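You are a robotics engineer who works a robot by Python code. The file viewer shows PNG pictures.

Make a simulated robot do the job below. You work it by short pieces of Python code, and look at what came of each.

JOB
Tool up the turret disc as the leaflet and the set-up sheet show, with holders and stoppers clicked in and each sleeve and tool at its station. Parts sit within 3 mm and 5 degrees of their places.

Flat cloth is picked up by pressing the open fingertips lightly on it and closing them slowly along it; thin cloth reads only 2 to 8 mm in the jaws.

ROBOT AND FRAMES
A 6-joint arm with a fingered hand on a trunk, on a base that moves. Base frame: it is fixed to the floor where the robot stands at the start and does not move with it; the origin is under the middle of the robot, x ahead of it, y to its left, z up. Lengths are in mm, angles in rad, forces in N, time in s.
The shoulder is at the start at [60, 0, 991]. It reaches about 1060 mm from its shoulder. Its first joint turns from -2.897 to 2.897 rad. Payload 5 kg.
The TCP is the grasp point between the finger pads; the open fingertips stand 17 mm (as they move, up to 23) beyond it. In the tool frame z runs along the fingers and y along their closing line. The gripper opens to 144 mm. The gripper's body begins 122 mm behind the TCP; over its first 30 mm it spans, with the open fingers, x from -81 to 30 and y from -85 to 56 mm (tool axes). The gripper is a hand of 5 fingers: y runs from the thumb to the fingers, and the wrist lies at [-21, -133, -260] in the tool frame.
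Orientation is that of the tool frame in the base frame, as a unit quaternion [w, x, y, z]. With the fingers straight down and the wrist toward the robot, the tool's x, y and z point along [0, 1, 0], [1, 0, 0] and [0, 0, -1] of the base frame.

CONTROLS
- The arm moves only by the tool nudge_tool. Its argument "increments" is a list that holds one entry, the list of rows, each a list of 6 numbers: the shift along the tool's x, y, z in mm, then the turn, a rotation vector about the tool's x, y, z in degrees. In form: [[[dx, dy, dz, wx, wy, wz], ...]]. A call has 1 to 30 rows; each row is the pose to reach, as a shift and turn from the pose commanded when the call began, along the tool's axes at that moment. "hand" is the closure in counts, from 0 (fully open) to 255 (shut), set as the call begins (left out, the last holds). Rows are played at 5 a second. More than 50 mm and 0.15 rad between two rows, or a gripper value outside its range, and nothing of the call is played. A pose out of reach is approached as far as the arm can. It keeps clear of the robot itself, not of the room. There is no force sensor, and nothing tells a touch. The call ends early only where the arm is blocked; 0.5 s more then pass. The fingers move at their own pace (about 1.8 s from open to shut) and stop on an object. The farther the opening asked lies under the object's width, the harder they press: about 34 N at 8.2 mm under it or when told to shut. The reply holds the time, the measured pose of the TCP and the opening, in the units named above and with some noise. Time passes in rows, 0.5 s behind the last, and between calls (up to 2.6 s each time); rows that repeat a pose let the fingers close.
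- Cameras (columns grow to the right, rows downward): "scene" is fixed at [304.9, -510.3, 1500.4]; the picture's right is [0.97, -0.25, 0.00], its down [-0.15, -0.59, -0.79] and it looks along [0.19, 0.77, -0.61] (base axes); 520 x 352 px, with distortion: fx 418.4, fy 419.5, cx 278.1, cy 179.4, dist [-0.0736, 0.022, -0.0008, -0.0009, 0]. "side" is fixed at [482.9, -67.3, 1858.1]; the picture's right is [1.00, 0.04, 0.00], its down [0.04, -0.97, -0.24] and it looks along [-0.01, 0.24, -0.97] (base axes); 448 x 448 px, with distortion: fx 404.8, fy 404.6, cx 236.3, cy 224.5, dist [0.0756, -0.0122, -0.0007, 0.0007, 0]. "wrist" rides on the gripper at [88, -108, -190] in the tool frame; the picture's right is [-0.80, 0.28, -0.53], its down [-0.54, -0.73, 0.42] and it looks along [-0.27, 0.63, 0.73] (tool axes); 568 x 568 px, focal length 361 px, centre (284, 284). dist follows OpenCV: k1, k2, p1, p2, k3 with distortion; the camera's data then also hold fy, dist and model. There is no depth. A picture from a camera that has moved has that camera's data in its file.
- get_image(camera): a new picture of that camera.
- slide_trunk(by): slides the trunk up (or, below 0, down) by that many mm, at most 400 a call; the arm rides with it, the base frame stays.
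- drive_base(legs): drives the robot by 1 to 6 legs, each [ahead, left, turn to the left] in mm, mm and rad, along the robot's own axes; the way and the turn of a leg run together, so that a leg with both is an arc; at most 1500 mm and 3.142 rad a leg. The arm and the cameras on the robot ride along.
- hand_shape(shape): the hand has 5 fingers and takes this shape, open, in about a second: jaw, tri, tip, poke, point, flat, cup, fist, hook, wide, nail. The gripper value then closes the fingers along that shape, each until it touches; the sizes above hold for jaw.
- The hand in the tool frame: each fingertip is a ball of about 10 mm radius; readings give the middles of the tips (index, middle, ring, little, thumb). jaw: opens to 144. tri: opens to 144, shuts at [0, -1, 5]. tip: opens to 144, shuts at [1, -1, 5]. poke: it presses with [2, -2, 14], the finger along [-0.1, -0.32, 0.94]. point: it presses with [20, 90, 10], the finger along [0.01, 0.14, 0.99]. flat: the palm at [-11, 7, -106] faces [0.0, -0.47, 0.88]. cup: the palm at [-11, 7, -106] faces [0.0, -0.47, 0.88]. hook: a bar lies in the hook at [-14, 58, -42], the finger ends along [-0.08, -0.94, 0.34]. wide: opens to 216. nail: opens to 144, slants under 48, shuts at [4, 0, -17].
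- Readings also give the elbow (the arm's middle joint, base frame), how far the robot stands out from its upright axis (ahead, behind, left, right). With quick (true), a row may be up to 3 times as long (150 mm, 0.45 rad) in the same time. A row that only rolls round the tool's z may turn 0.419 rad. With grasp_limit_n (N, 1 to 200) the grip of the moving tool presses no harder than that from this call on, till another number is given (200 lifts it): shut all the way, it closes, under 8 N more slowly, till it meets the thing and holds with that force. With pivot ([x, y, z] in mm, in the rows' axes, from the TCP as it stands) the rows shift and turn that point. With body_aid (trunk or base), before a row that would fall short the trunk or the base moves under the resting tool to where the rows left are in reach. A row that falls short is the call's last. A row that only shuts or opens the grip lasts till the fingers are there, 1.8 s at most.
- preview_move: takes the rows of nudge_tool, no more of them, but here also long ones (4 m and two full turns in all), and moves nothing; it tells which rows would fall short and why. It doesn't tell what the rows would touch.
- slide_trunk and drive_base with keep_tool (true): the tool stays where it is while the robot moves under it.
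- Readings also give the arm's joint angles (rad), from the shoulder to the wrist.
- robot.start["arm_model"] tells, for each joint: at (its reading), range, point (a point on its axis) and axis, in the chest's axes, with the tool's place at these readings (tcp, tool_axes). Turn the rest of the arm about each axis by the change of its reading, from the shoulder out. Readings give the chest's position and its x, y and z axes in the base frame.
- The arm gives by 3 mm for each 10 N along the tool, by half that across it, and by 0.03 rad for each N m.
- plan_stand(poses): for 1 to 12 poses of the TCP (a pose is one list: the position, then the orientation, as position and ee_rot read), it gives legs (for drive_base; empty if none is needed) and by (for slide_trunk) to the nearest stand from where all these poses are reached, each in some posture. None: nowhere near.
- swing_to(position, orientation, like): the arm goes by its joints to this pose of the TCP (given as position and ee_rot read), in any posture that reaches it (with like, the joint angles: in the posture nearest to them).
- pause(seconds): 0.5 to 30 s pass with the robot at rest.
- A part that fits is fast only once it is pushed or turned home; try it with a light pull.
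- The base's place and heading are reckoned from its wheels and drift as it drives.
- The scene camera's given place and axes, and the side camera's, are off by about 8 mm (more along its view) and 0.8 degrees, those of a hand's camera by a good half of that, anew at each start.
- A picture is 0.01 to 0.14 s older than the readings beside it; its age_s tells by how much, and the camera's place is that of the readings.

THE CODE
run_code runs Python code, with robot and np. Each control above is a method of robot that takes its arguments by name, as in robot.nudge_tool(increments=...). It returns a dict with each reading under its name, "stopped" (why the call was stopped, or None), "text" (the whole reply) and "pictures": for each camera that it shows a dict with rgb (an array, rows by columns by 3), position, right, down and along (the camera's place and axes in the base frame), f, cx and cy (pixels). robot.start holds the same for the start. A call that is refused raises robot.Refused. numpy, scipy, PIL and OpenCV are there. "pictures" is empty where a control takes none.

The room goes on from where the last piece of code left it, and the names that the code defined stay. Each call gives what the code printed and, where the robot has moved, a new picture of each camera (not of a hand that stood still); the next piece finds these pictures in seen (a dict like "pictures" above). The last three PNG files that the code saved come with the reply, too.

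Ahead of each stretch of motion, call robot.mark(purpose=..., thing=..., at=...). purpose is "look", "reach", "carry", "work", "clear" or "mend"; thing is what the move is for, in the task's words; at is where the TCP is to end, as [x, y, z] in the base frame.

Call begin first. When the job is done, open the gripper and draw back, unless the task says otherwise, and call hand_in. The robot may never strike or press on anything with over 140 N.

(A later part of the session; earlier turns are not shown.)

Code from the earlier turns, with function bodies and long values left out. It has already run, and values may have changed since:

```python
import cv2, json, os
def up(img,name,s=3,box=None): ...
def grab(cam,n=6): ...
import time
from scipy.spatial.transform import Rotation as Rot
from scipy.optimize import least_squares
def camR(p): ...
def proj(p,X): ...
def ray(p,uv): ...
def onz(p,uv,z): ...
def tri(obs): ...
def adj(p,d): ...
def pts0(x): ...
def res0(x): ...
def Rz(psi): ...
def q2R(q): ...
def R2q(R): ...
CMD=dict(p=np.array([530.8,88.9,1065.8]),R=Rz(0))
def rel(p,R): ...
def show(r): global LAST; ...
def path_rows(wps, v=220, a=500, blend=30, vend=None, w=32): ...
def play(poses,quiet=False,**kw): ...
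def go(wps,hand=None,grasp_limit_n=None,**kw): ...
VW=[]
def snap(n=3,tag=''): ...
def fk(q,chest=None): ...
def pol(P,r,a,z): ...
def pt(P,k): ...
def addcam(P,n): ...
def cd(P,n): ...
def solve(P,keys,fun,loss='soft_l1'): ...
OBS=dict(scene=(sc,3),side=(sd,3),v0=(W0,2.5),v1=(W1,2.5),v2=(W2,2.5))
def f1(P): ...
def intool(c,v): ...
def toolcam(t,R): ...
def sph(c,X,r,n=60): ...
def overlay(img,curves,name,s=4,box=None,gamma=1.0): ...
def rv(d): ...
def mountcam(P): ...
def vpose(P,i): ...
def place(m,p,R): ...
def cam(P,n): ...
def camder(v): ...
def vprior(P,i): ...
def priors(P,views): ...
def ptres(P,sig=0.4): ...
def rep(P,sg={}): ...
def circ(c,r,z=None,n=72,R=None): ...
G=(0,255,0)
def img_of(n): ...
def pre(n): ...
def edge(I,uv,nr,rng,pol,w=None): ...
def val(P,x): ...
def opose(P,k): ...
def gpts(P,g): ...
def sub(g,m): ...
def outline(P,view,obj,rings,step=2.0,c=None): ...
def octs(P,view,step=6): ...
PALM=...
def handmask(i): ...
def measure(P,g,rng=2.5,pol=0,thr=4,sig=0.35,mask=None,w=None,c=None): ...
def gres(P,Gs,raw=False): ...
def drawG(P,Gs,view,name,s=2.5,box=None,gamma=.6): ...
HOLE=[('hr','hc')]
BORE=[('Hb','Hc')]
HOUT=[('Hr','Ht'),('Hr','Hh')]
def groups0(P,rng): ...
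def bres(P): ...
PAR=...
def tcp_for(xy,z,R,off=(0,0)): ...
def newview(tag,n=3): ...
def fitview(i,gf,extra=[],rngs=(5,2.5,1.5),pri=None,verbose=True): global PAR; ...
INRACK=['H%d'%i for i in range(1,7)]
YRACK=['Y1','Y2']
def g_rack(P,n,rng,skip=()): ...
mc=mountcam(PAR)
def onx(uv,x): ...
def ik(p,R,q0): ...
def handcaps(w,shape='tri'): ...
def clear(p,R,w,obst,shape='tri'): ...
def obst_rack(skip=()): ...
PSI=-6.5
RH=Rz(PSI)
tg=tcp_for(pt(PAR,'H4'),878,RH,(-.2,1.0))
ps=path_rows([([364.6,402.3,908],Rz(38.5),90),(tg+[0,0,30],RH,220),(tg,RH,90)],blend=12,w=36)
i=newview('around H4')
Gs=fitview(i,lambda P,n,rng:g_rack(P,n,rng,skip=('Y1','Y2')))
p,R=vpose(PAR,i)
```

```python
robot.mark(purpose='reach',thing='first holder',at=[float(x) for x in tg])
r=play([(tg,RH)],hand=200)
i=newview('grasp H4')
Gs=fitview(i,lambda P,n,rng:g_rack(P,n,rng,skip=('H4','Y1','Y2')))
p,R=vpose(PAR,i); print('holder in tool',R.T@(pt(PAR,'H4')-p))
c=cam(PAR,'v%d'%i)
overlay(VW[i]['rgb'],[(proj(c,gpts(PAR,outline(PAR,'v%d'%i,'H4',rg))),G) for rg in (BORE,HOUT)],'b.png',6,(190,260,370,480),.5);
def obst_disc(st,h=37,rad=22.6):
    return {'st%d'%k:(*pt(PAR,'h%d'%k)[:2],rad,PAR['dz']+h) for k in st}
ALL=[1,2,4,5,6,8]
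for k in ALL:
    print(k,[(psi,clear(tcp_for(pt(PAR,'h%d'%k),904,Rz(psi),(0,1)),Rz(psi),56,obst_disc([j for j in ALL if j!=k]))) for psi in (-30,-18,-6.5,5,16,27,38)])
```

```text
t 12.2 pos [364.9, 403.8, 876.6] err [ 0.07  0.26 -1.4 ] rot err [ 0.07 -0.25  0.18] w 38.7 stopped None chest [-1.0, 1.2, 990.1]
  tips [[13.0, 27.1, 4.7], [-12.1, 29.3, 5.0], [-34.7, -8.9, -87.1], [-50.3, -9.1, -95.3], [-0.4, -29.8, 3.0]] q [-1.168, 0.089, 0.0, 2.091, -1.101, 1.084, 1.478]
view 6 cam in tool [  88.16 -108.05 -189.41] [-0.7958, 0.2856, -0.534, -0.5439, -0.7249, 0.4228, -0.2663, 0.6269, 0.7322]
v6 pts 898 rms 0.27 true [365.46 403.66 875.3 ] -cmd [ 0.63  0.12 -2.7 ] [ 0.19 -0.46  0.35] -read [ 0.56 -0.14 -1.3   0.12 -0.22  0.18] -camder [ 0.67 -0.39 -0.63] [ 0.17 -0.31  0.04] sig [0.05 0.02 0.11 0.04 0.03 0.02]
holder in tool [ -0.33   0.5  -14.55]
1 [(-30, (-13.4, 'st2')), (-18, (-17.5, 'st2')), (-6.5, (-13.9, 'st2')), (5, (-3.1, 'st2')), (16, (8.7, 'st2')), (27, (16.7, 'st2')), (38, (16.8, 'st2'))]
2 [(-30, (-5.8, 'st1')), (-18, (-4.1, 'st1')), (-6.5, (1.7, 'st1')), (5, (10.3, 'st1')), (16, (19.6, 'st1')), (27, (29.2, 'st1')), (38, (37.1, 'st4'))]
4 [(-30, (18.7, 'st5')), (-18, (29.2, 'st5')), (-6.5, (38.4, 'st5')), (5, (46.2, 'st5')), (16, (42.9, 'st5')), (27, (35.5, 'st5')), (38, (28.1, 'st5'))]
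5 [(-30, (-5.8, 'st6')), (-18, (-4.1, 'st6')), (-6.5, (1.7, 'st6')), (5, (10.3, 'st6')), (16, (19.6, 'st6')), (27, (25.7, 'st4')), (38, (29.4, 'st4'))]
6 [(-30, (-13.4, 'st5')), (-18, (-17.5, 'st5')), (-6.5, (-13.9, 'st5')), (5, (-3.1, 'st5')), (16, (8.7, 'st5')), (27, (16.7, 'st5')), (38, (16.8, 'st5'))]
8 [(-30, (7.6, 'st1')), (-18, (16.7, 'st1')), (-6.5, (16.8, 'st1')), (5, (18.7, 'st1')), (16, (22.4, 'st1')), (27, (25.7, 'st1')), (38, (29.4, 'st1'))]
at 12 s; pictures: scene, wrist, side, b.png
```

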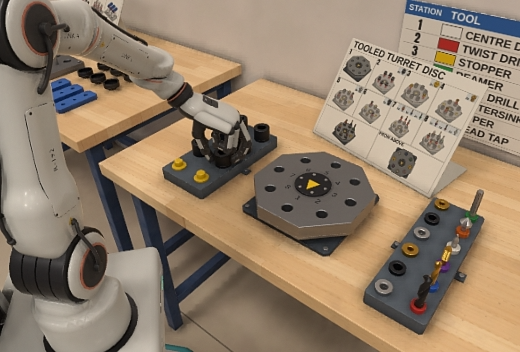

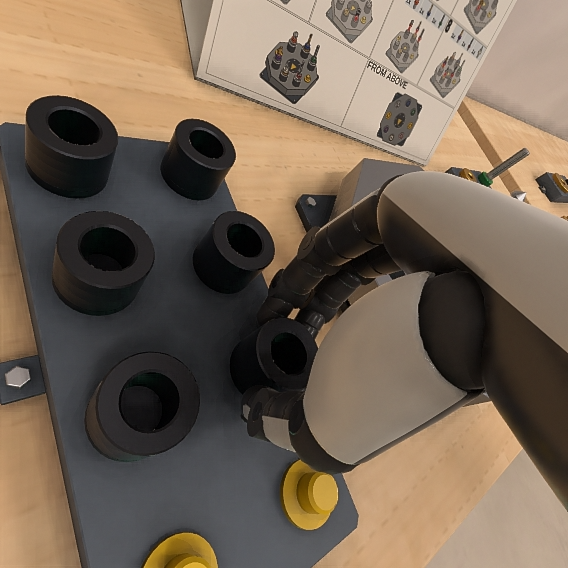

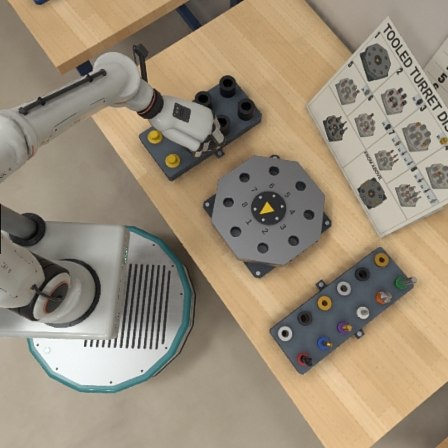

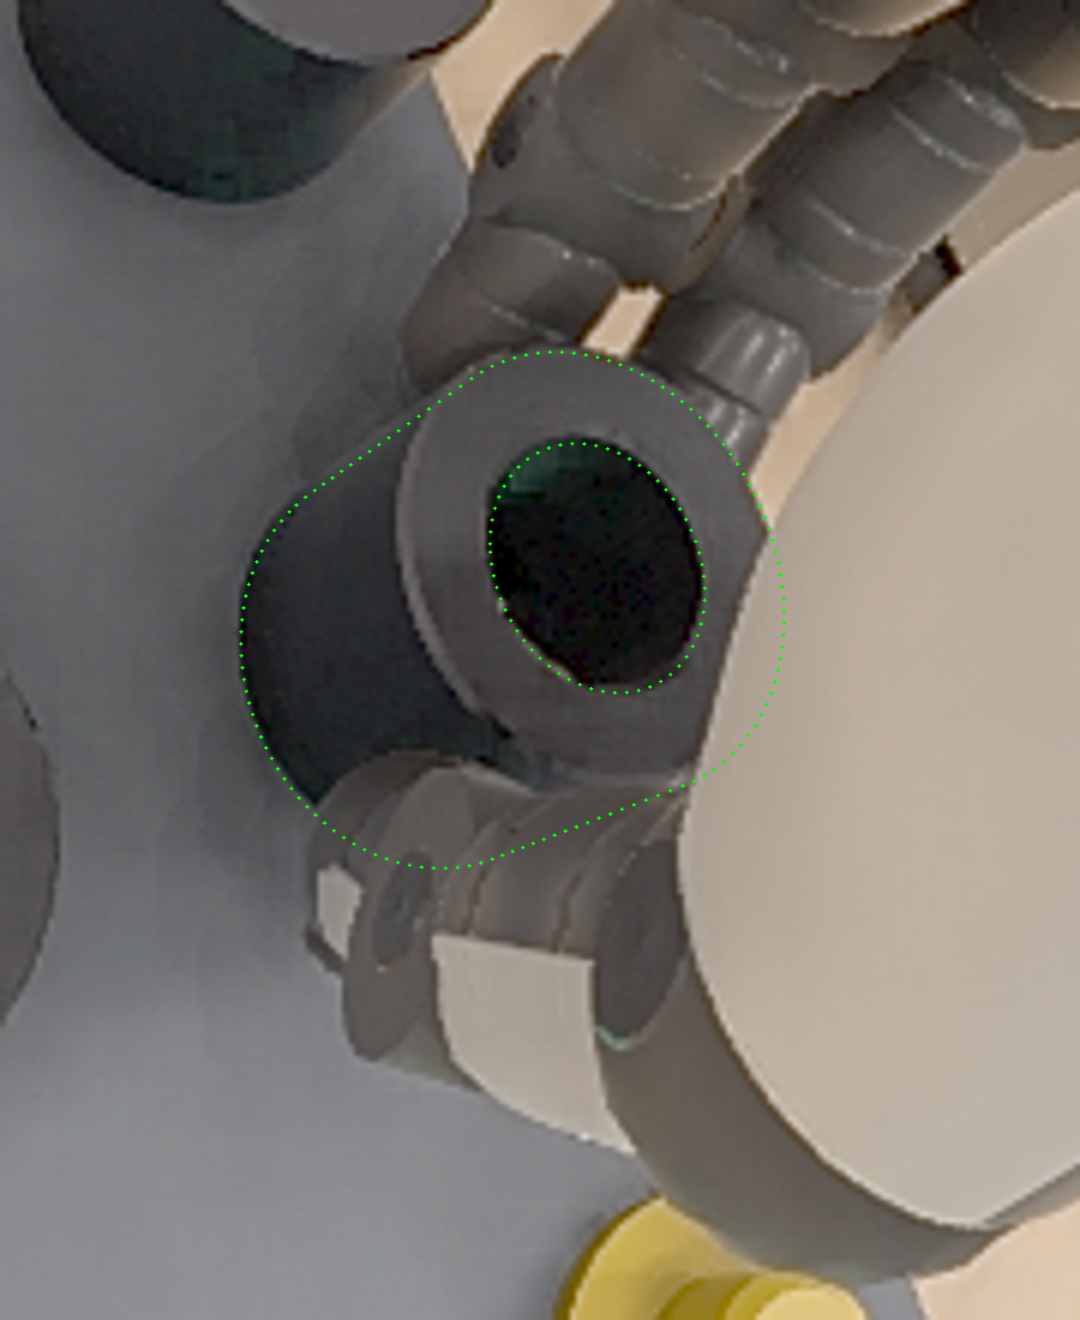

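```python
st=tcp_for(pt(PAR,'h1'),948,RH,(-.3,1.0)); print(st)
robot.mark(purpose='carry',thing='holder to station 1',at=[float(st[0]),float(st[1]),905.])
r=go([(CMD['p']+[0,0,80],RH,130),(st+[0,0,10],RH,220),(st,RH,100)],blend=35)
i=newview('hover st1',4)
up(VW[i]['rgb'],'a.png',2.5)
B1={c:grab(c,6) for c in ('scene','side')}
overlay(B1['scene']['rgb'],[],'b.png',12,(235,130,345,230),.6);
```

```text
[477.3  163.13 948.  ]
t 14.9 pos [478.6, 162.7, 947.4] err [ 1.3  -0.43 -0.6 ] rot err [-0.16  0.01  0.01] w 38.3 stopped None chest [0.2, 1.4, 990.7]
  tips [[11.3, 27.8, 5.7], [-12.6, 29.4, 5.3], [-36.2, -6.1, -93.5], [-52.9, -7.7, -99.6], [-0.4, -29.8, 3.0]] q [-0.504, -0.304, 0.0, 2.295, -0.792, 0.798, 0.782]
view 7 cam in tool [  87.75 -108.64 -190.97] [-0.7969, 0.2841, -0.5332, -0.5424, -0.7251, 0.4243, -0.2661, 0.6273, 0.7319]
at 15 s; pictures: scene, wrist, side, a.png, b.png
```

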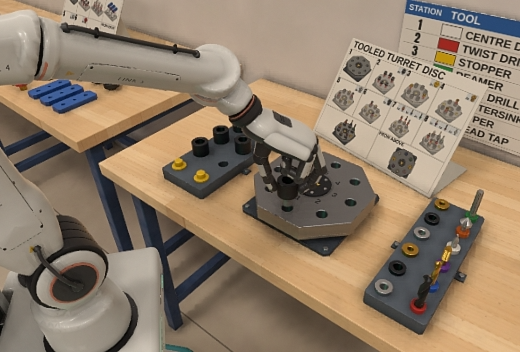

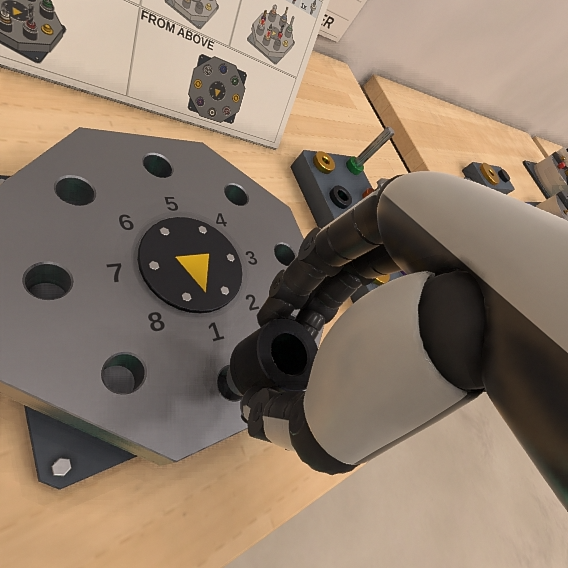

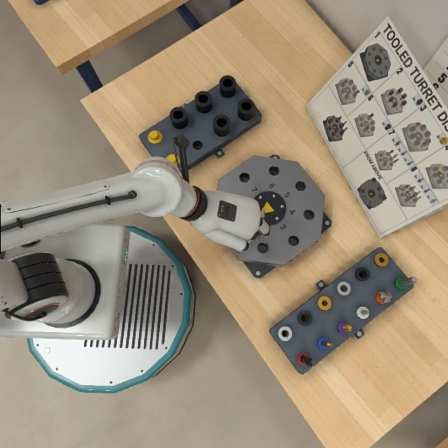

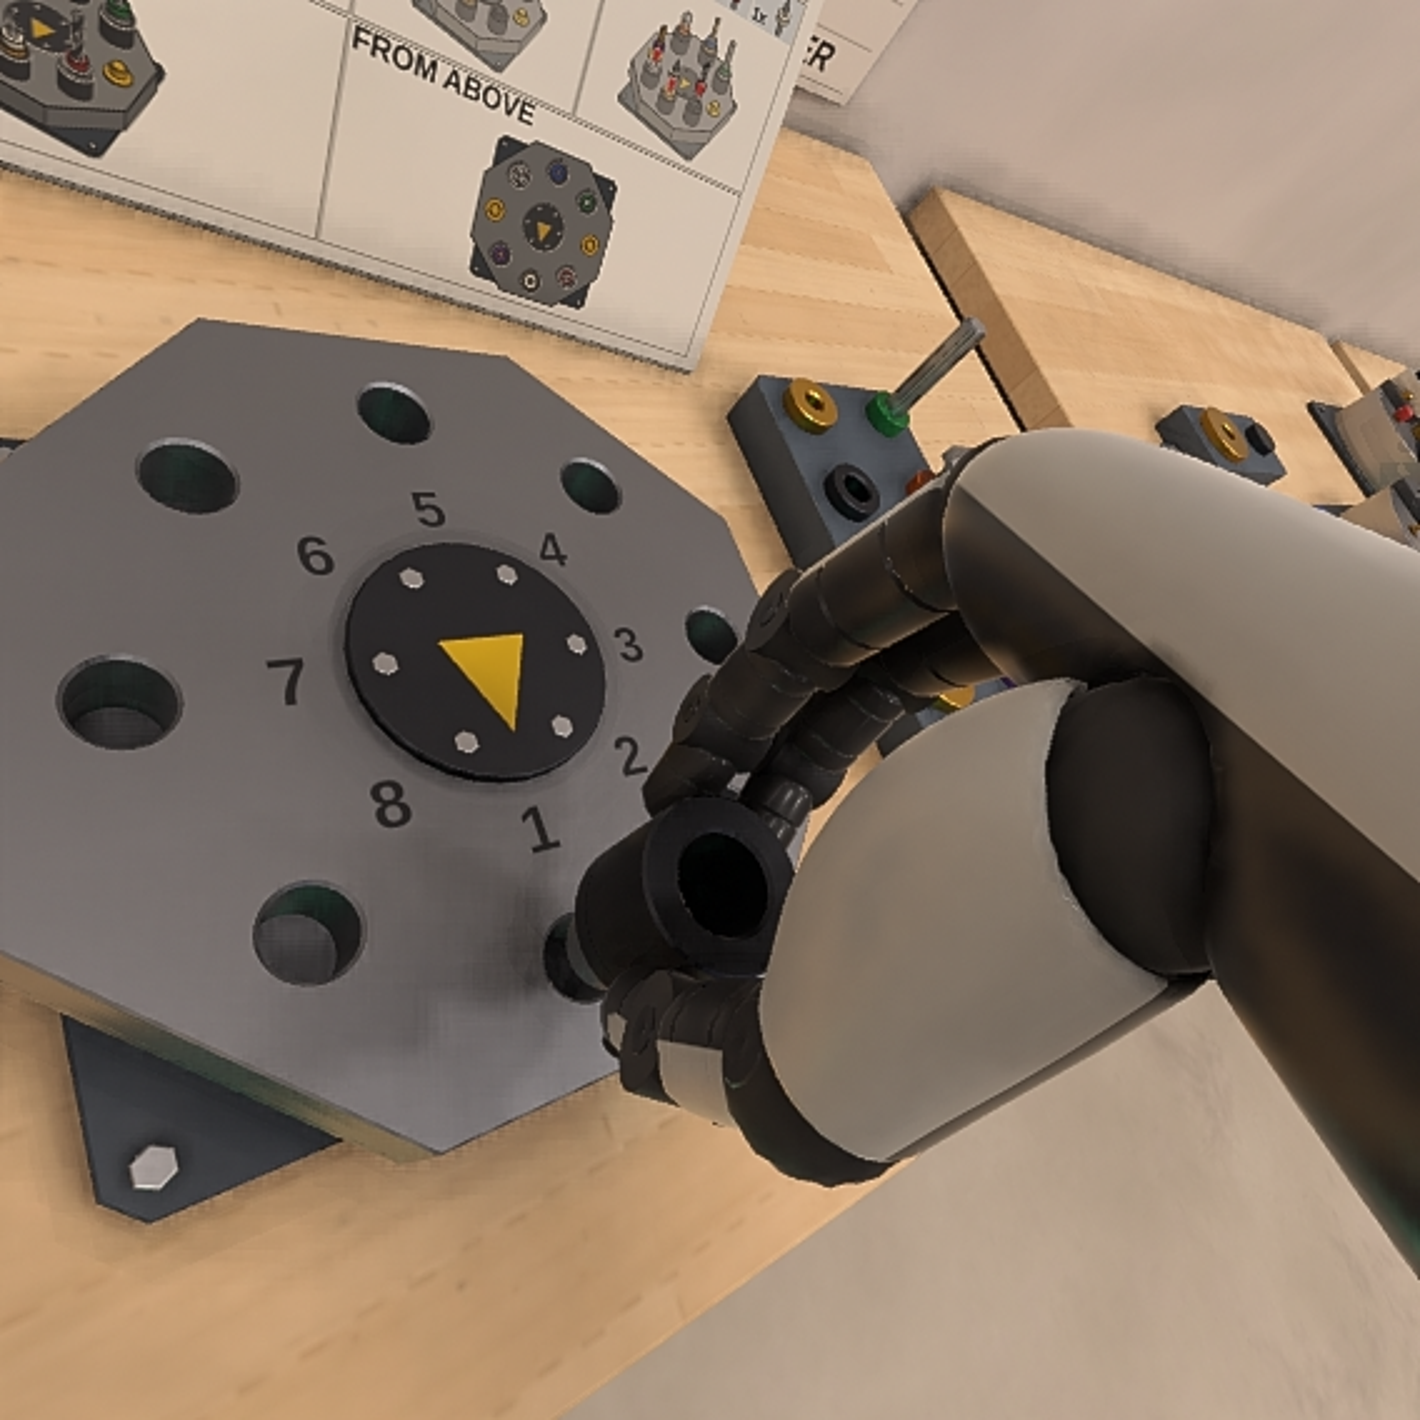

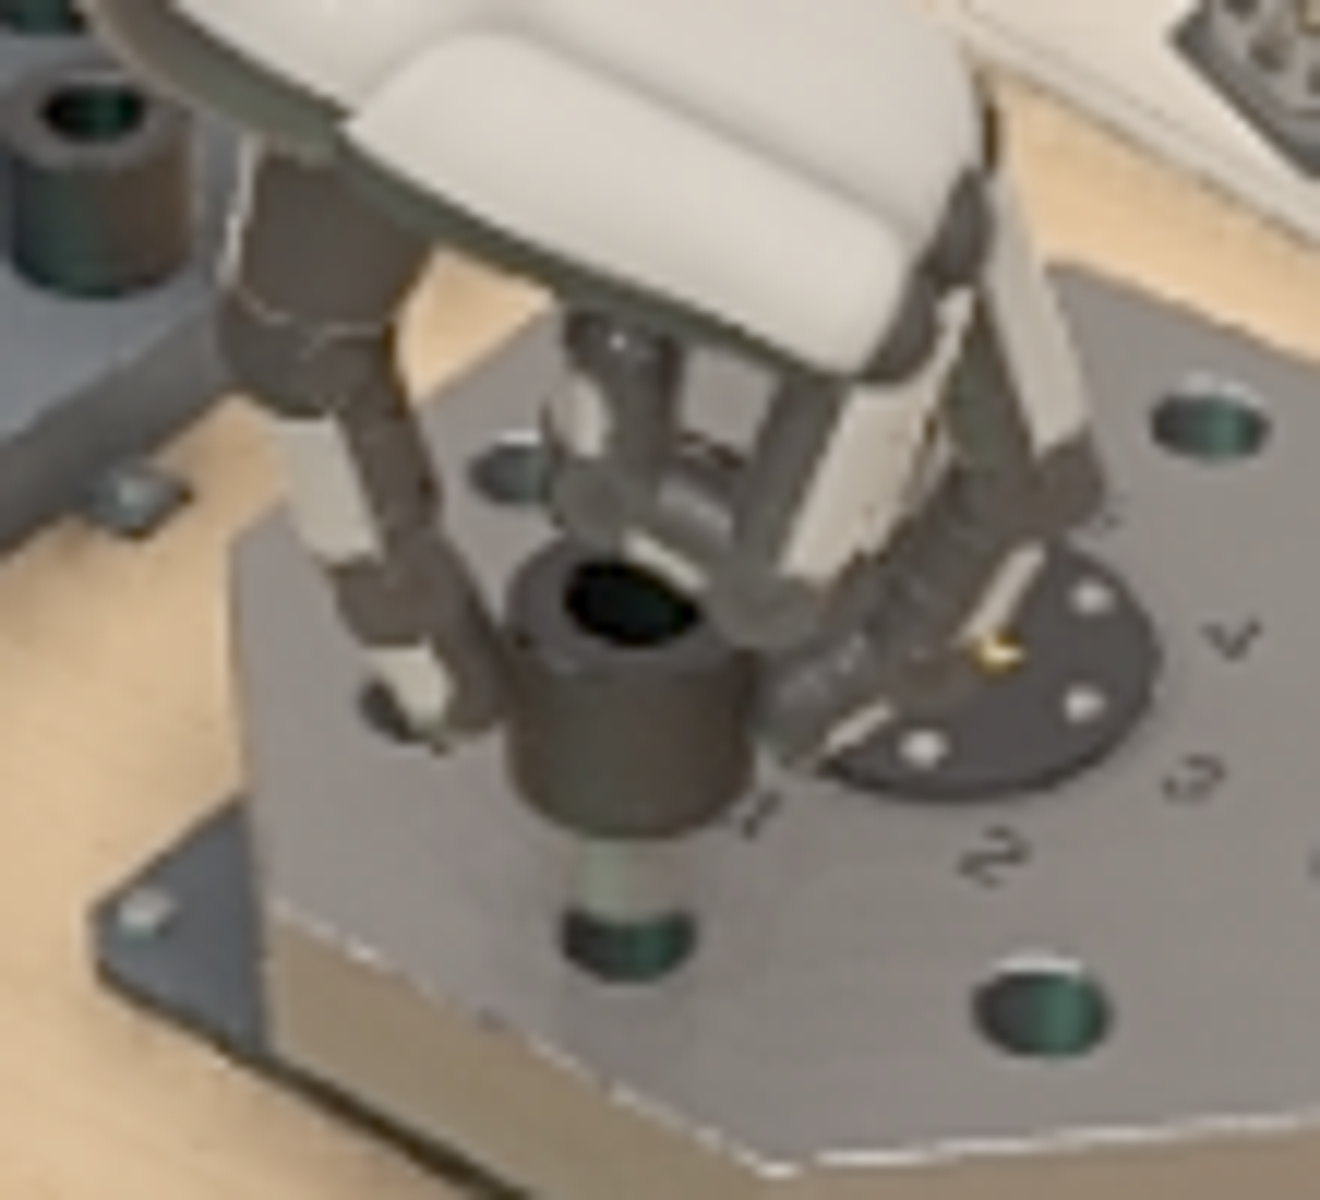

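```python
EMPTY=list(range(1,9))
def hullmask(n,objs,grow=4,shape=(568,568)):
    m=np.zeros(shape,np.uint8)
    for k,rg in objs:
        g=outline(PAR,n,k,rg)
        if g is None: continue
        uv=proj(cam(PAR,n),gpts(PAR,g)); cv2.fillPoly(m,[np.round(uv).astype(np.int32)],1)
    return cv2.dilate(m,np.ones((2*grow+1,2*grow+1),np.uint8)) if grow else m
def blobs(P,n,mask=None):
    # hub bolts: bright centroids
    I=img_of(n).astype(float).mean(2); c=cam(P,n); out={}
    for j in range(6):
        X=pt(P,'b%d'%j); uv=proj(c,X)[0]; dep=(X-c['position'])@c['along']; r=c['f']*6.5/dep+1
        if not(r+2<uv[0]<566-r and r+2<uv[1]<566-r): continue
        x0,y0=int(uv[0]-r-1),int(uv[1]-r-1); yy,xx=np.mgrid[y0:int(uv[1]+r+2),x0:int(uv[0]+r+2)]
        d=onz(c,np.c_[xx.ravel()+.5,yy.ravel()+.5],X[2])-X; m=(np.linalg.norm(d,axis=1)<6.8).reshape(xx.shape)
        if handmask(int(n[1:]))[yy,xx][m].any() or (mask is not None and mask[yy,xx][m].any()): continue
        a=I[yy,xx]; lo,hi=np.percentile(a[m],15),np.percentile(a[m],90)
        if hi-lo<40: continue
        w=np.clip((a-lo)/(hi-lo)*2-.5,0,1)*m; out['b%d'%j]=((w*(xx+.5)).sum()/w.sum(),(w*(yy+.5)).sum()/w.sum())
    return out
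def g_disc(P,n,rng,mask=None):
    Gs=[measure(P,outline(P,n,'h%d'%j,HOLE),rng,1,sig=.6,mask=mask) for j in EMPTY]
    Gs.append(measure(P,octs(P,n,4),rng,1,thr=8,sig=.4,mask=mask)); return Gs
p,R=vpose(PAR,7); X=p+R@np.array([-.3,1.1,-14.5]); PAR.update(Ox=X[0],Oy=X[1],Oz=X[2],Otx=0.,Oty=0.,Hs=12.,Hl=-61.)
m7=hullmask('v7',[('O',HOUT+[('Hs','Hl')])])
Gs=fitview(7,lambda P,n,rng:g_disc(P,n,rng,m7))
VIEWS=[0,1,2,3,5,6,7]
OBS['v7']=(blobs(PAR,'v7',m7),1); OBS['v3']=(blobs(PAR,'v3'),1); print(OBS['v7'],OBS['v3'])
def allgroups(P,rng):
    Gs=groups0(P,rng)+g_disc(P,'v7',rng,m7)+g_rack(P,'v3',rng,('Y1','Y2'))+[measure(P,outline(P,'v3','h8',HOLE),rng,1,sig=.6)]+g_rack(P,'v5',rng,('H4','Y1','Y2'))+g_rack(P,'v6',rng,('H4','Y1','Y2'))
    return [g for g in Gs if g]
t=time.time()
keys=[k for k in PAR if k not in('Sr','St','Yk','Hs','Hl') and k[0]!='O' and not k.startswith('v4_')]
for rng in (2.5,1.5):
    GS=allgroups(PAR,rng); PAR,s,sg=solve(PAR,keys,lambda P:np.r_[gres(P,GS),bres(P),priors(P,VIEWS)]); print(s.cost,len(s.fun),time.time()-t)
rep(PAR,sg)
for i in VIEWS:
    v=VW[i];p,R=vpose(PAR,i); pc,Rc=camder(v); print(i,'-cmd',p-v['cmd']['p'],np.degrees(Rot.from_matrix(R@v['cmd']['R'].T).as_rotvec()),'-camder',p-pc,np.degrees(Rot.from_matrix(R@Rc.T).as_rotvec()))
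drawG(PAR,GS,'v7','a.png')
p,R=vpose(PAR,7); X=p+R@np.array([-.3,1.1,-14.5]); PAR.update(Ox=X[0],Oy=X[1],Oz=X[2])
c=cam(PAR,'v7')
overlay(VW[7]['rgb'],[(proj(c,gpts(PAR,outline(PAR,'v7',k,rg))),G) for k,rg in (('O',BORE),('O',HOUT),('O',[('Hs','Hl')]),('h1',HOLE))],'b.png',9,(200,300,340,430),.45);
```

```text
v7 pts 322 rms 0.35 true [477.12 163.07 947.44] -cmd [-0.18 -0.06 -0.56] [ 0.02  0.01 -0.02] -read [-1.48  0.37  0.04  0.18  0.   -0.03] -camder [-0.84  0.33 -0.84] [ 0.15 -0.02 -0.1 ] sig [0.09 0.11 0.21 0.05 0.05 0.03]
({'b0': (np.float64(230.77393396382945), np.float64(257.71709713695776)), 'b1': (np.float64(202.78246431901312), np.float64(229.80368643763896)), 'b2': (np.float64(164.73497388905312), np.float64(231.4127992905705)), 'b3': (np.float64(154.20104027740734), np.float64(265.4940784209123)), 'b4': (np.float64(186.72493185575763), np.float64(296.9219915992672)), 'b5': (np.float64(224.9786031276416), np.float64(290.6224187900012))}, 1) ({'b0': (np.float64(517.8180204896017), np.float64(476.54513276034066)), 'b1': (np.float64(503.3165457655108), np.float64(438.79829853739096)), 'b2': (np.float64(481.36256536811794), np.float64(424.62750455373407)), 'b3': (np.float64(471.3776312908953), np.float64(447.59447106613794)), 'b4': (np.float64(485.51087457534516), np.float64(489.24916776209096)), 'b5': (np.float64(509.7926153385261), np.float64(503.3951655182743))}, 1)
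867.8754109187978 5637 8.559290885925293
504.5879121616125 5267 13.285743474960327
mount [ 3.58  2.38  4.28  0.09 -0.02  0.38]
scene [-8.51  0.99 -0.28 -0.   -0.56 -0.53]
side [-0.66 -5.23 -0.44 -0.2   0.43 -0.28]
v0 [ 0.27  0.93 -0.99 -0.06  0.13  0.  ]
v1 [ 1.22 -0.81  1.57  0.24  0.04  0.03]
v2 [-0.36  0.23  0.65 -0.2  -0.09 -0.04]
v3 [-0.21  0.64 -0.65 -0.19  0.06  0.03]
v4 [ 0.31  0.41 -1.26  0.13 -0.15  0.01]
v5 [ 0.41 -0.26 -0.61  0.07 -0.2   0.1 ]
v6 [ 0.35 -0.18 -0.5   0.03 -0.14  0.14]
v7 [-1.27  0.33  0.48  0.1   0.12 -0.06]
dx 558.44(0.9), dy 226.23(0.8), dz 881.34(1.3), dr 102.08(0.3), da 38.53(0.1), ro 148.00(0.4), rb 33.98(0.1), zb 888.08(1.3), zs 862.58(1.4), zH 890.29(1.3), zY 870.20(1.8), s1x 606.65(1.4), s1y -74.06(1.4), s2x 652.18(1.5), s2y -37.47(1.5), s3x 700.28(1.5), s3y 0.29(1.3), s4x 747.31(1.5), s4y 38.55(1.3), s5x 793.60(1.6), s5y 75.68(1.4), s6x 841.65(1.7), s6y 112.78(1.4), H1x 313.76(0.8), H1y 468.35(0.8), H2x 375.98(0.9), H2y 518.05(0.8), H3x 438.47(1.0), H3y 567.89(0.9), H4x 365.87(0.8), H4y 402.95(0.7), H5x 428.20(0.9), H5y 452.65(0.7), H6x 490.89(1.0), H6y 502.56(0.8), Y1x 251.25(0.9), Y1y 417.47(1.2), Y2x 303.49(0.7), Y2y 353.10(0.7), fb1x 400.87(0.8), fb1y 244.37(0.7), fb1z 834.60(1.7), rb2x 700.88(1.9), rb2y 47.92(1.4), rb2z 826.55(1.8), lf1x 659.33(2.5), lf1y 546.95(2.2), lf1z 825.70(2.4), tcx 26.14(1.7), tcy 534.54(2.4), tcz 819.03(2.5), reamerx 884.23(1.9), reamery 58.46(1.6), reamerz 933.33(1.6), hr 12.82(0.0), hc -0.59(0.2), Hb 12.79(0.0), Hc -1.07(0.2), Hr 22.65(0.1), Hh -36.79(0.2), Ht -0.63(0.2), Sr 18.00(0.0), St -8.00(0.0), Yr 19.34(0.1), Yz -12.86(1.3), Yk 10.00(0.0), Ox 479.66(0.0), Oy 162.32(0.0), Oz 961.90(0.0), Otx 0.00(0.0), Oty 0.00(0.0), Hs 12.00(0.0), Hl -61.00(0.0)
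0 -cmd [ 0.77  0.63 -1.69] [-0.15  0.05  0.  ] -camder [ 0.19 -0.91  0.81] [-0.1   0.01  0.07]
1 -cmd [ 0.42  1.09 -0.53] [-0.17  0.05 -0.18] -camder [ 0.72  0.16 -0.41] [ 0.09  0.13 -0.02]
2 -cmd [-0.46  1.03 -0.55] [-0.31 -0.29 -0.12] -camder [-0.78 -1.01  0.3 ] [-0.07 -0.01 -0.05]
3 -cmd [-0.19  0.63 -1.35] [-0.08  0.01 -0.06] -camder [-0.75  1.42 -0.19] [-0.02 -0.1  -0.05]
5 -cmd [ 0.67  0.1  -2.11] [ 0.06 -0.36  0.28] -camder [ 0.53 -0.44  0.14] [ 0.07 -0.23 -0.  ]
6 -cmd [ 0.42  0.08 -1.9 ] [ 0.09 -0.39  0.32] -camder [ 0.46 -0.43  0.17] [ 0.07 -0.24  0.01]
7 -cmd [ 0.03 -0.1  -0.12] [-0.06  0.13 -0.04] -camder [-0.63  0.29 -0.39] [ 0.07  0.09 -0.13]
at 15 s; pictures: a.png, b.png
```

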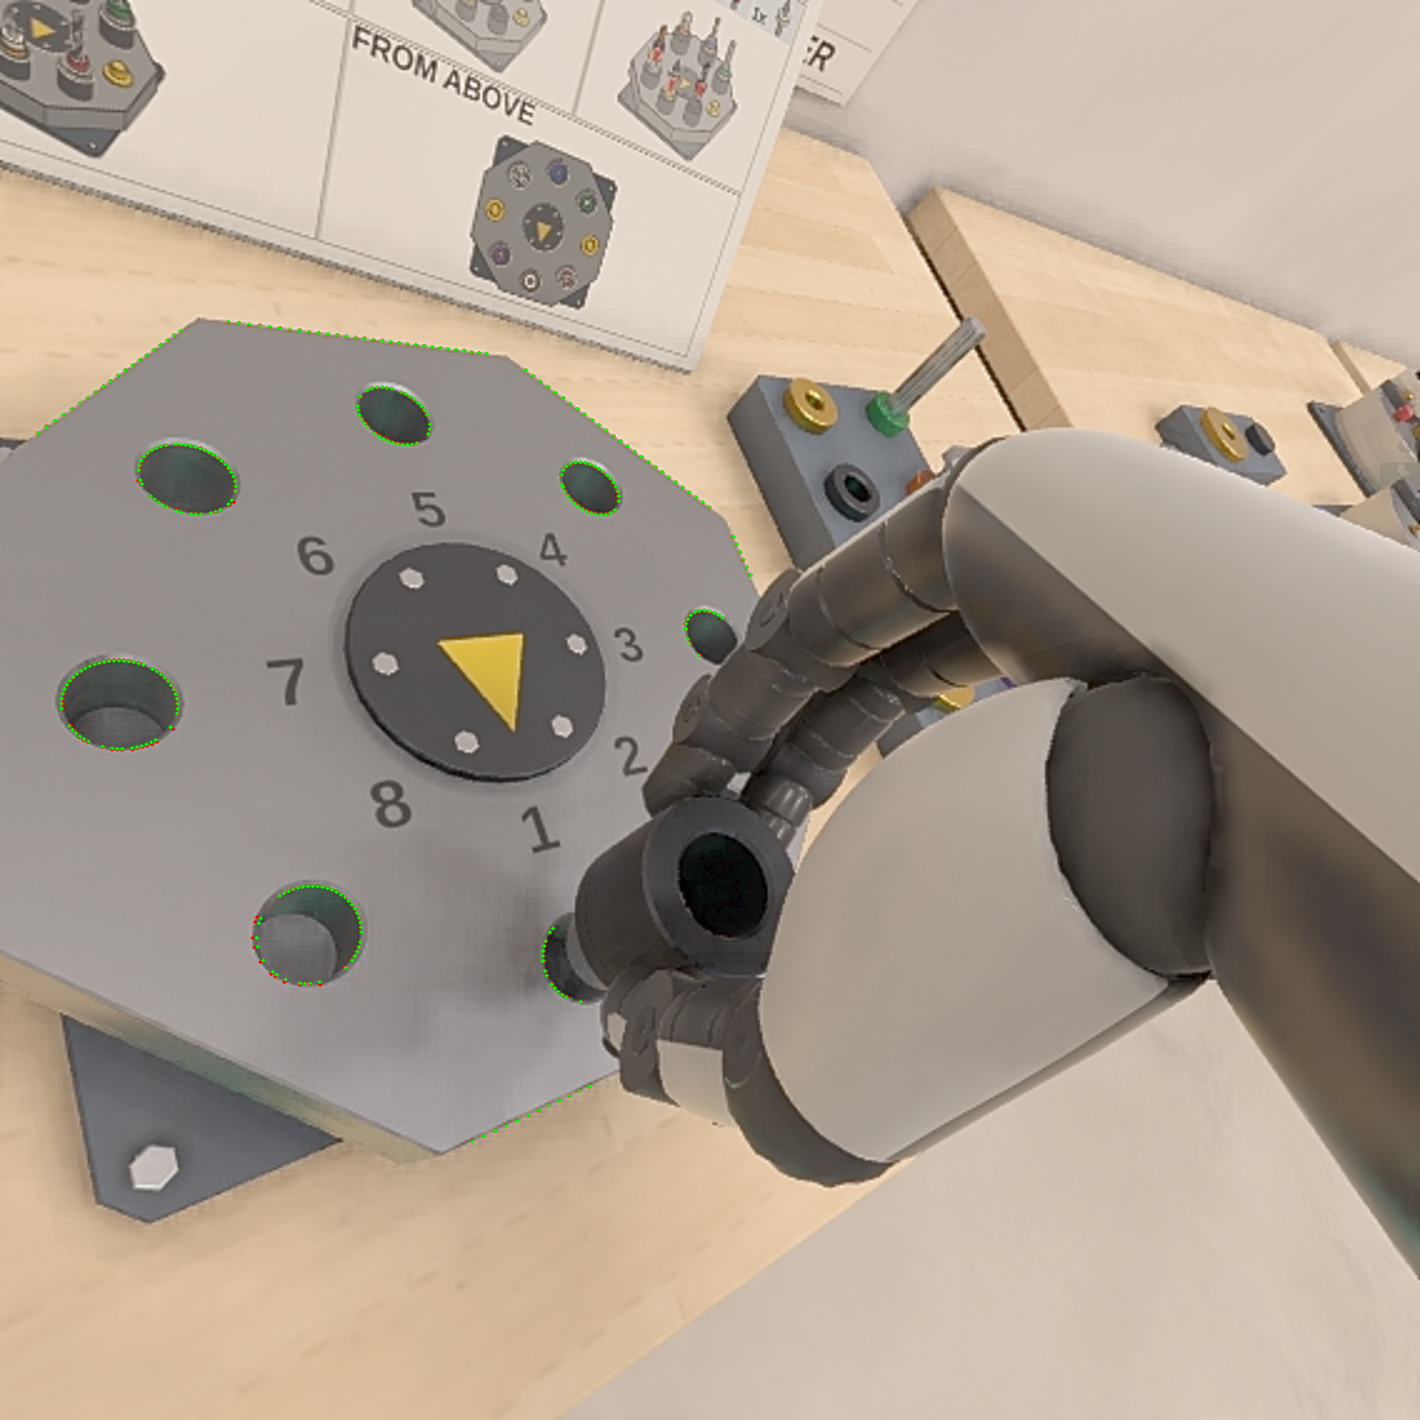

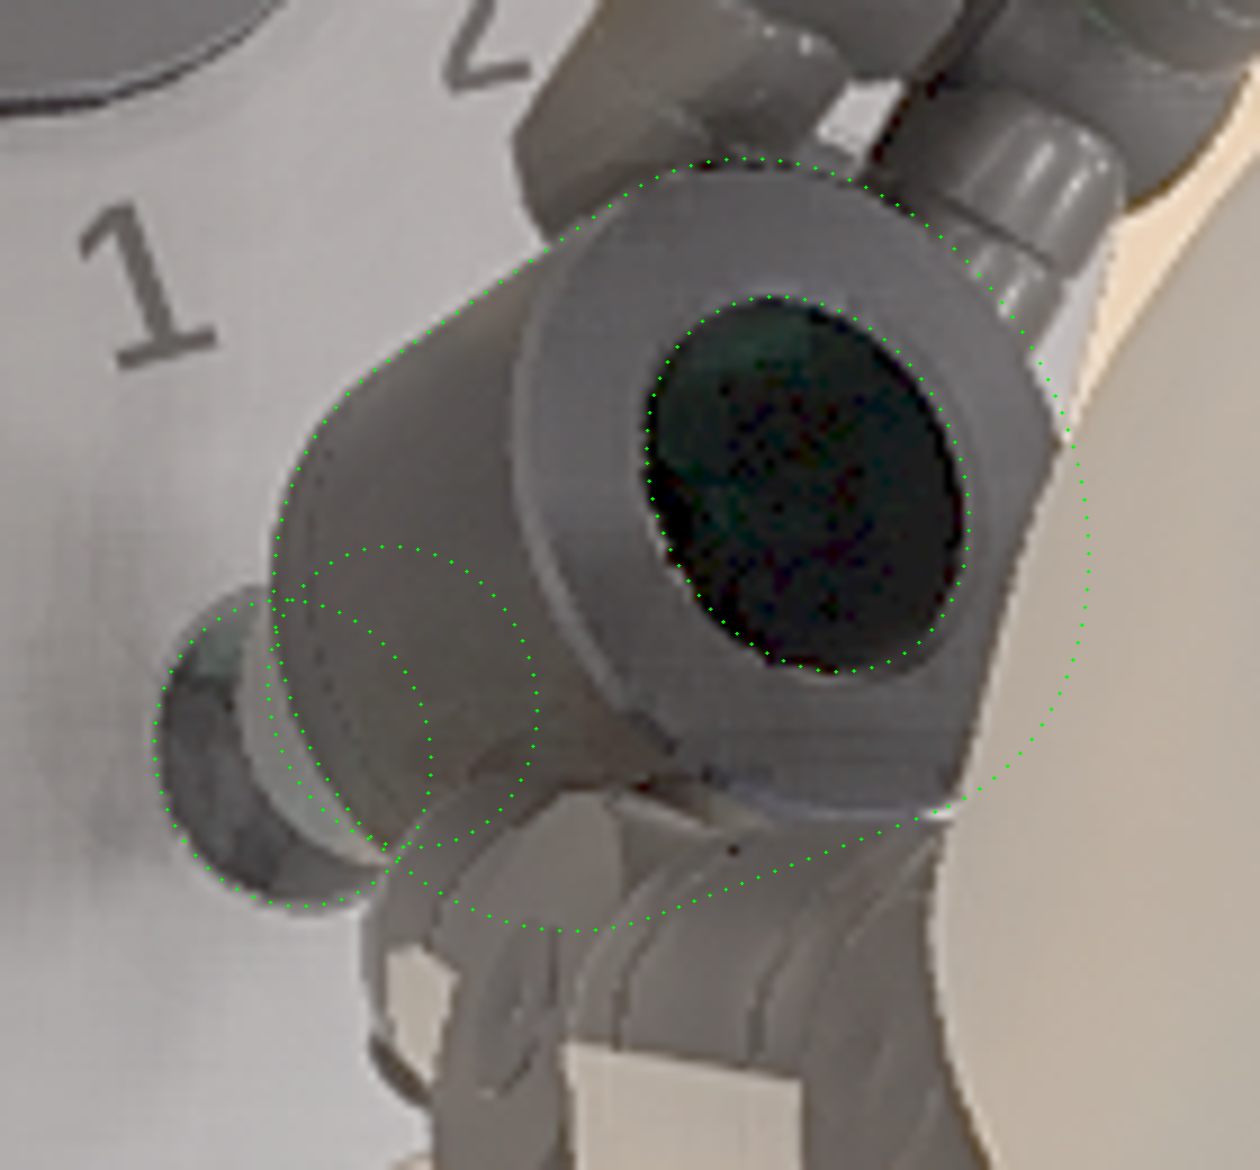

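```python
def palm_only(i,thumb=True):
    v=VW[i]; m=np.zeros((568,568),np.uint8); cv2.fillPoly(m,[np.round(PALM).astype(np.int32)],1); T=proj(mountcam(PAR),v['tips']); I=lambda x:tuple(int(round(u)) for u in x)
    if thumb:
        cv2.circle(m,I(T[4]),23,1,-1); cv2.line(m,I(T[4]+[2,4]),(305,425),1,50)
    return m
def nomask(i):
    class C:
        def __enter__(s): s.m=VW[i].get('mask'); VW[i]['mask']=palm_only(i)
        def __exit__(s,*a):
            VW[i].pop('mask')
            if s.m is not None: VW[i]['mask']=s.m
    return C()
def setO(i,t):
    p,R=vpose(PAR,i); X=p+R@np.array(t,float); PAR.update(Ox=X[0],Oy=X[1],Oz=X[2],Otx=0.,Oty=0.); return X
def fitO(i,t0,gf,extra=[],sz=.7,stilt=1.,rngs=(4,2,1.5),pri=None):
    global PAR
    X=setO(i,t0); n='v%d'%i; keys=['Ox','Oy','Oz','Otx','Oty']+list(extra)
    for rng in rngs:
        Gs=[g for g in gf(PAR,n,rng) if g]
        PAR,s,sg=solve(PAR,keys,lambda P:np.r_[gres(P,Gs)/2,(pt(P,'O')-X)/np.array([3,3,sz]),P['Otx']/stilt,P['Oty']/stilt,pri(P) if pri else []])
    p,R=vpose(PAR,i); c,Ro=opose(PAR,'O'); t=R.T@(c-p)
    print('O',c,'tilt',np.array([PAR['Otx'],PAR['Oty']]),'in tool',t,'axis in tool',R.T@Ro[:,2]*57.3,'pts',[len(g['a']) for g in Gs],'rms %.2f'%np.sqrt(np.mean(np.concatenate(gres(PAR,Gs,True))**2)),'sig',np.array([sg[k] for k in keys]),{k:round(float(PAR[k]),2) for k in extra})
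    return Gs,t
def g_holder(P,n,rng,stem=True):
    i=int(n[1:])
    with nomask(i): Gs=[measure(P,outline(P,n,'O',BORE),rng,1,thr=3,sig=.5)]
    Gs.append(measure(P,outline(P,n,'O',HOUT),rng,1,thr=3,sig=.5))
    if stem: Gs.append(measure(P,outline(P,n,'O',[('Hs','Hl')]),rng,0,thr=3,sig=.7,mask=hullmask(n,[('O',HOUT)],2)))
    return Gs
PAR['Hl']=-66.5;PAR['Hs']=12.
Gs,t=fitO(7,[-.3,.9,-14.5],g_holder,['Hl'])
drawG(PAR,Gs,'v7','a.png',9,(200,300,340,430),.45)
c,Ro=opose(PAR,'O'); tip=c+Ro@[0,0,PAR['Hl']]; print('stem end',tip,'hole',pt(PAR,'h1'),'diff',tip-pt(PAR,'h1'))
cs=cam(PAR,'scene')
overlay(B1['scene']['rgb'],[(proj(cs,gpts(PAR,outline(PAR,'scene',k,rg,1))),G) for k,rg in (('O',HOUT),('O',[('Hs','Hl'),('Hs','Hh')]),('h1',HOLE))],'b.png',24,(265,168,310,218),.6);
```

```text
O [478.25 162.79 962.11] tilt [ 0.06 -0.04] in tool [ -0.16   0.91 -14.23] axis in tool [ -0.14  -0.16 -57.3 ] pts [49, 38, 15] rms 0.20 sig [0.33 0.31 0.57 0.37 0.42 0.98] {'Hl': -65.86}
stem end [478.3  162.85 896.25] hole [478.59 162.65 881.34] diff [-0.29  0.21 14.91]
at 15 s; pictures: a.png, b.png
```

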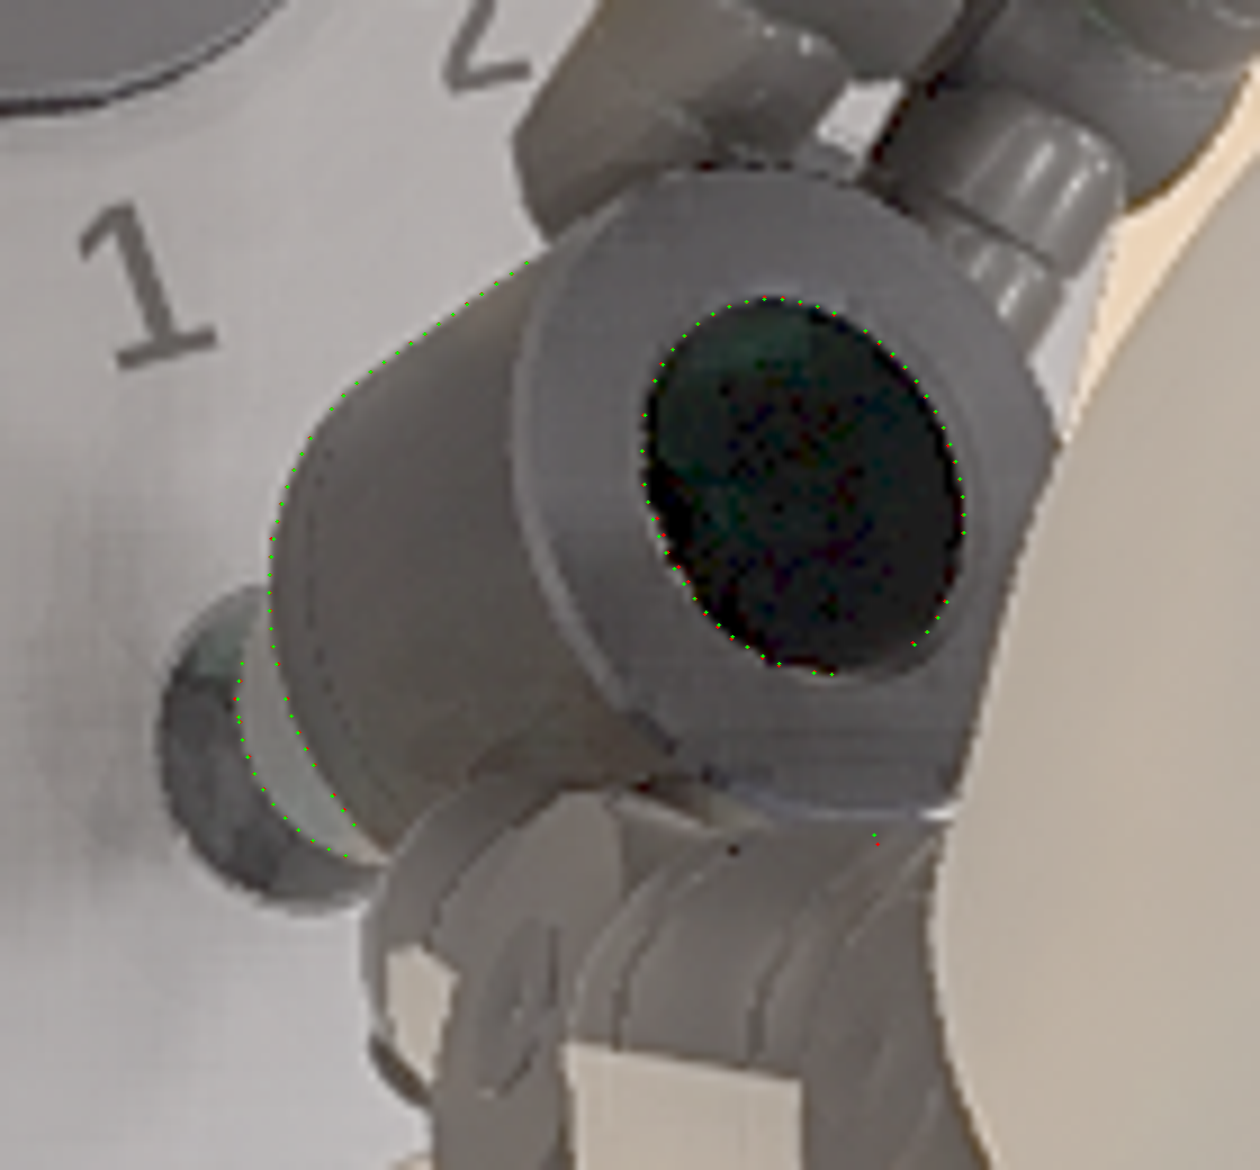

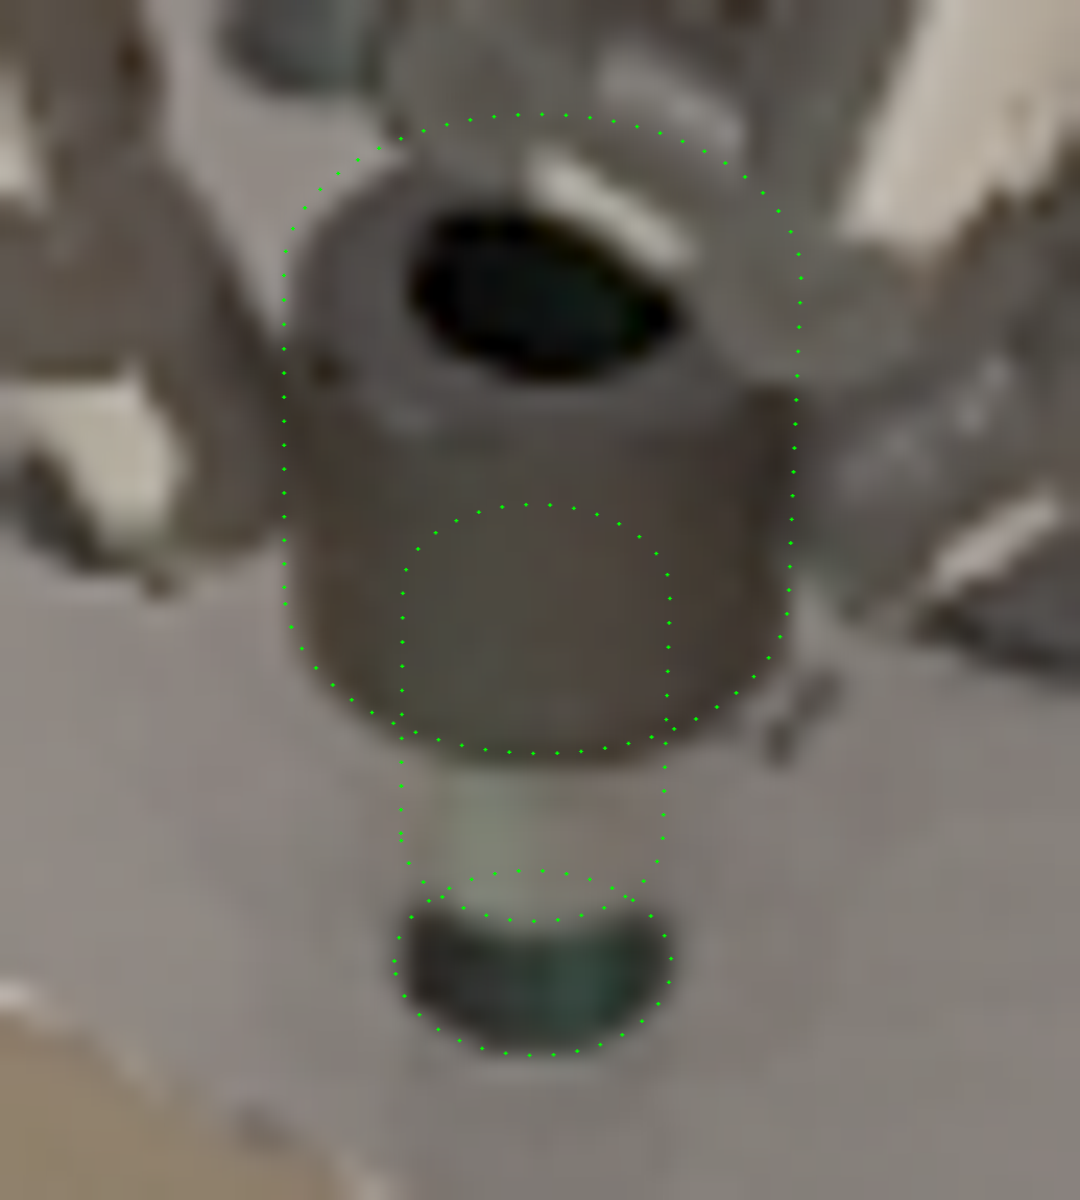

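```python
st=CMD['p'].copy()
r=go([([st[0],st[1],924],RH)],v=50)
if r['position'][2]-924<2:
    robot.mark(purpose='work',thing='press holder home at station 1',at=[float(st[0]),float(st[1]),904.])
    r=go([([st[0],st[1],899],RH)],v=40)
i=newview('press st1',3)
def Omask(i,t,rg,grow=5):
    setO(i,t); return hullmask('v%d'%i,[('O',rg)],grow)
m=Omask(i,t,HOUT+[('Hs','Hl')])
Gs=fitview(i,lambda P,n,rng:g_disc(P,n,rng,m))
Go,t2=fitO(i,t,lambda P,n,rng:g_holder(P,n,rng,False),sz=2)
print('seat gap',PAR['Oz']+PAR['Hh']-PAR['dz'],pt(PAR,'O')-pt(PAR,'h1'))
drawG(PAR,Gs+Go,'v%d'%i,'a.png');
B1={c:grab(c,4) for c in ('scene',)}
overlay(B1['scene']['rgb'],[],'b.png',12,(235,130,345,230),.6);
```

```text
t 15.8 pos [477.8, 163.5, 923.0] err [ 0.5   0.37 -1.  ] rot err [-0.16  0.01 -0.15] w 38.3 stopped None chest [0.2, 1.4, 990.7]
  tips [[11.3, 27.8, 5.7], [-12.6, 29.4, 5.3], [-36.2, -6.1, -93.5], [-52.9, -7.7, -99.6], [-0.4, -29.8, 3.0]] q [-0.506, -0.272, 0.0, 2.334, -0.827, 0.735, 0.866]
t 16.9 pos [476.3, 163.3, 906.0] err [-1.    0.17  7.  ] rot err [ 0.06 -0.41  0.01] w 38.8 stopped None chest [-1.2, -1.1, 990.4]
  tips [[11.3, 27.8, 5.7], [-12.7, 29.4, 3.9], [-36.2, -6.1, -93.5], [-52.9, -7.7, -99.6], [0.2, -30.1, 2.7]] q [-0.508, -0.248, 0.0, 2.361, -0.864, 0.681, 0.944]
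view 8 cam in tool [  89.43 -106.53 -190.49] [-0.7964, 0.2841, -0.5339, -0.5422, -0.7264, 0.4223, -0.2678, 0.6258, 0.7325]
v8 pts 324 rms 0.33 true [477.71 163.79 906.64] -cmd [0.4  0.66 7.64] [-0.01 -0.11 -0.06] -read [ 1.41  0.49  0.64 -0.07  0.3  -0.08] -camder [ 0.21 -0.63  0.29] [-0.03  0.17 -0.08] sig [0.09 0.07 0.19 0.05 0.04 0.03]
O [478.58 163.05 921.08] tilt [0.02 0.11] in tool [ -0.64   0.98 -14.44] axis in tool [ -0.01   0.22 -57.3 ] pts [53, 37] rms 0.24 sig [0.42 0.4  0.76 0.4  0.47] {}
seat gap 2.9559989760475673 [-0.01  0.4  39.75]
at 17 s; pictures: scene, wrist, side, a.png, b.png
```

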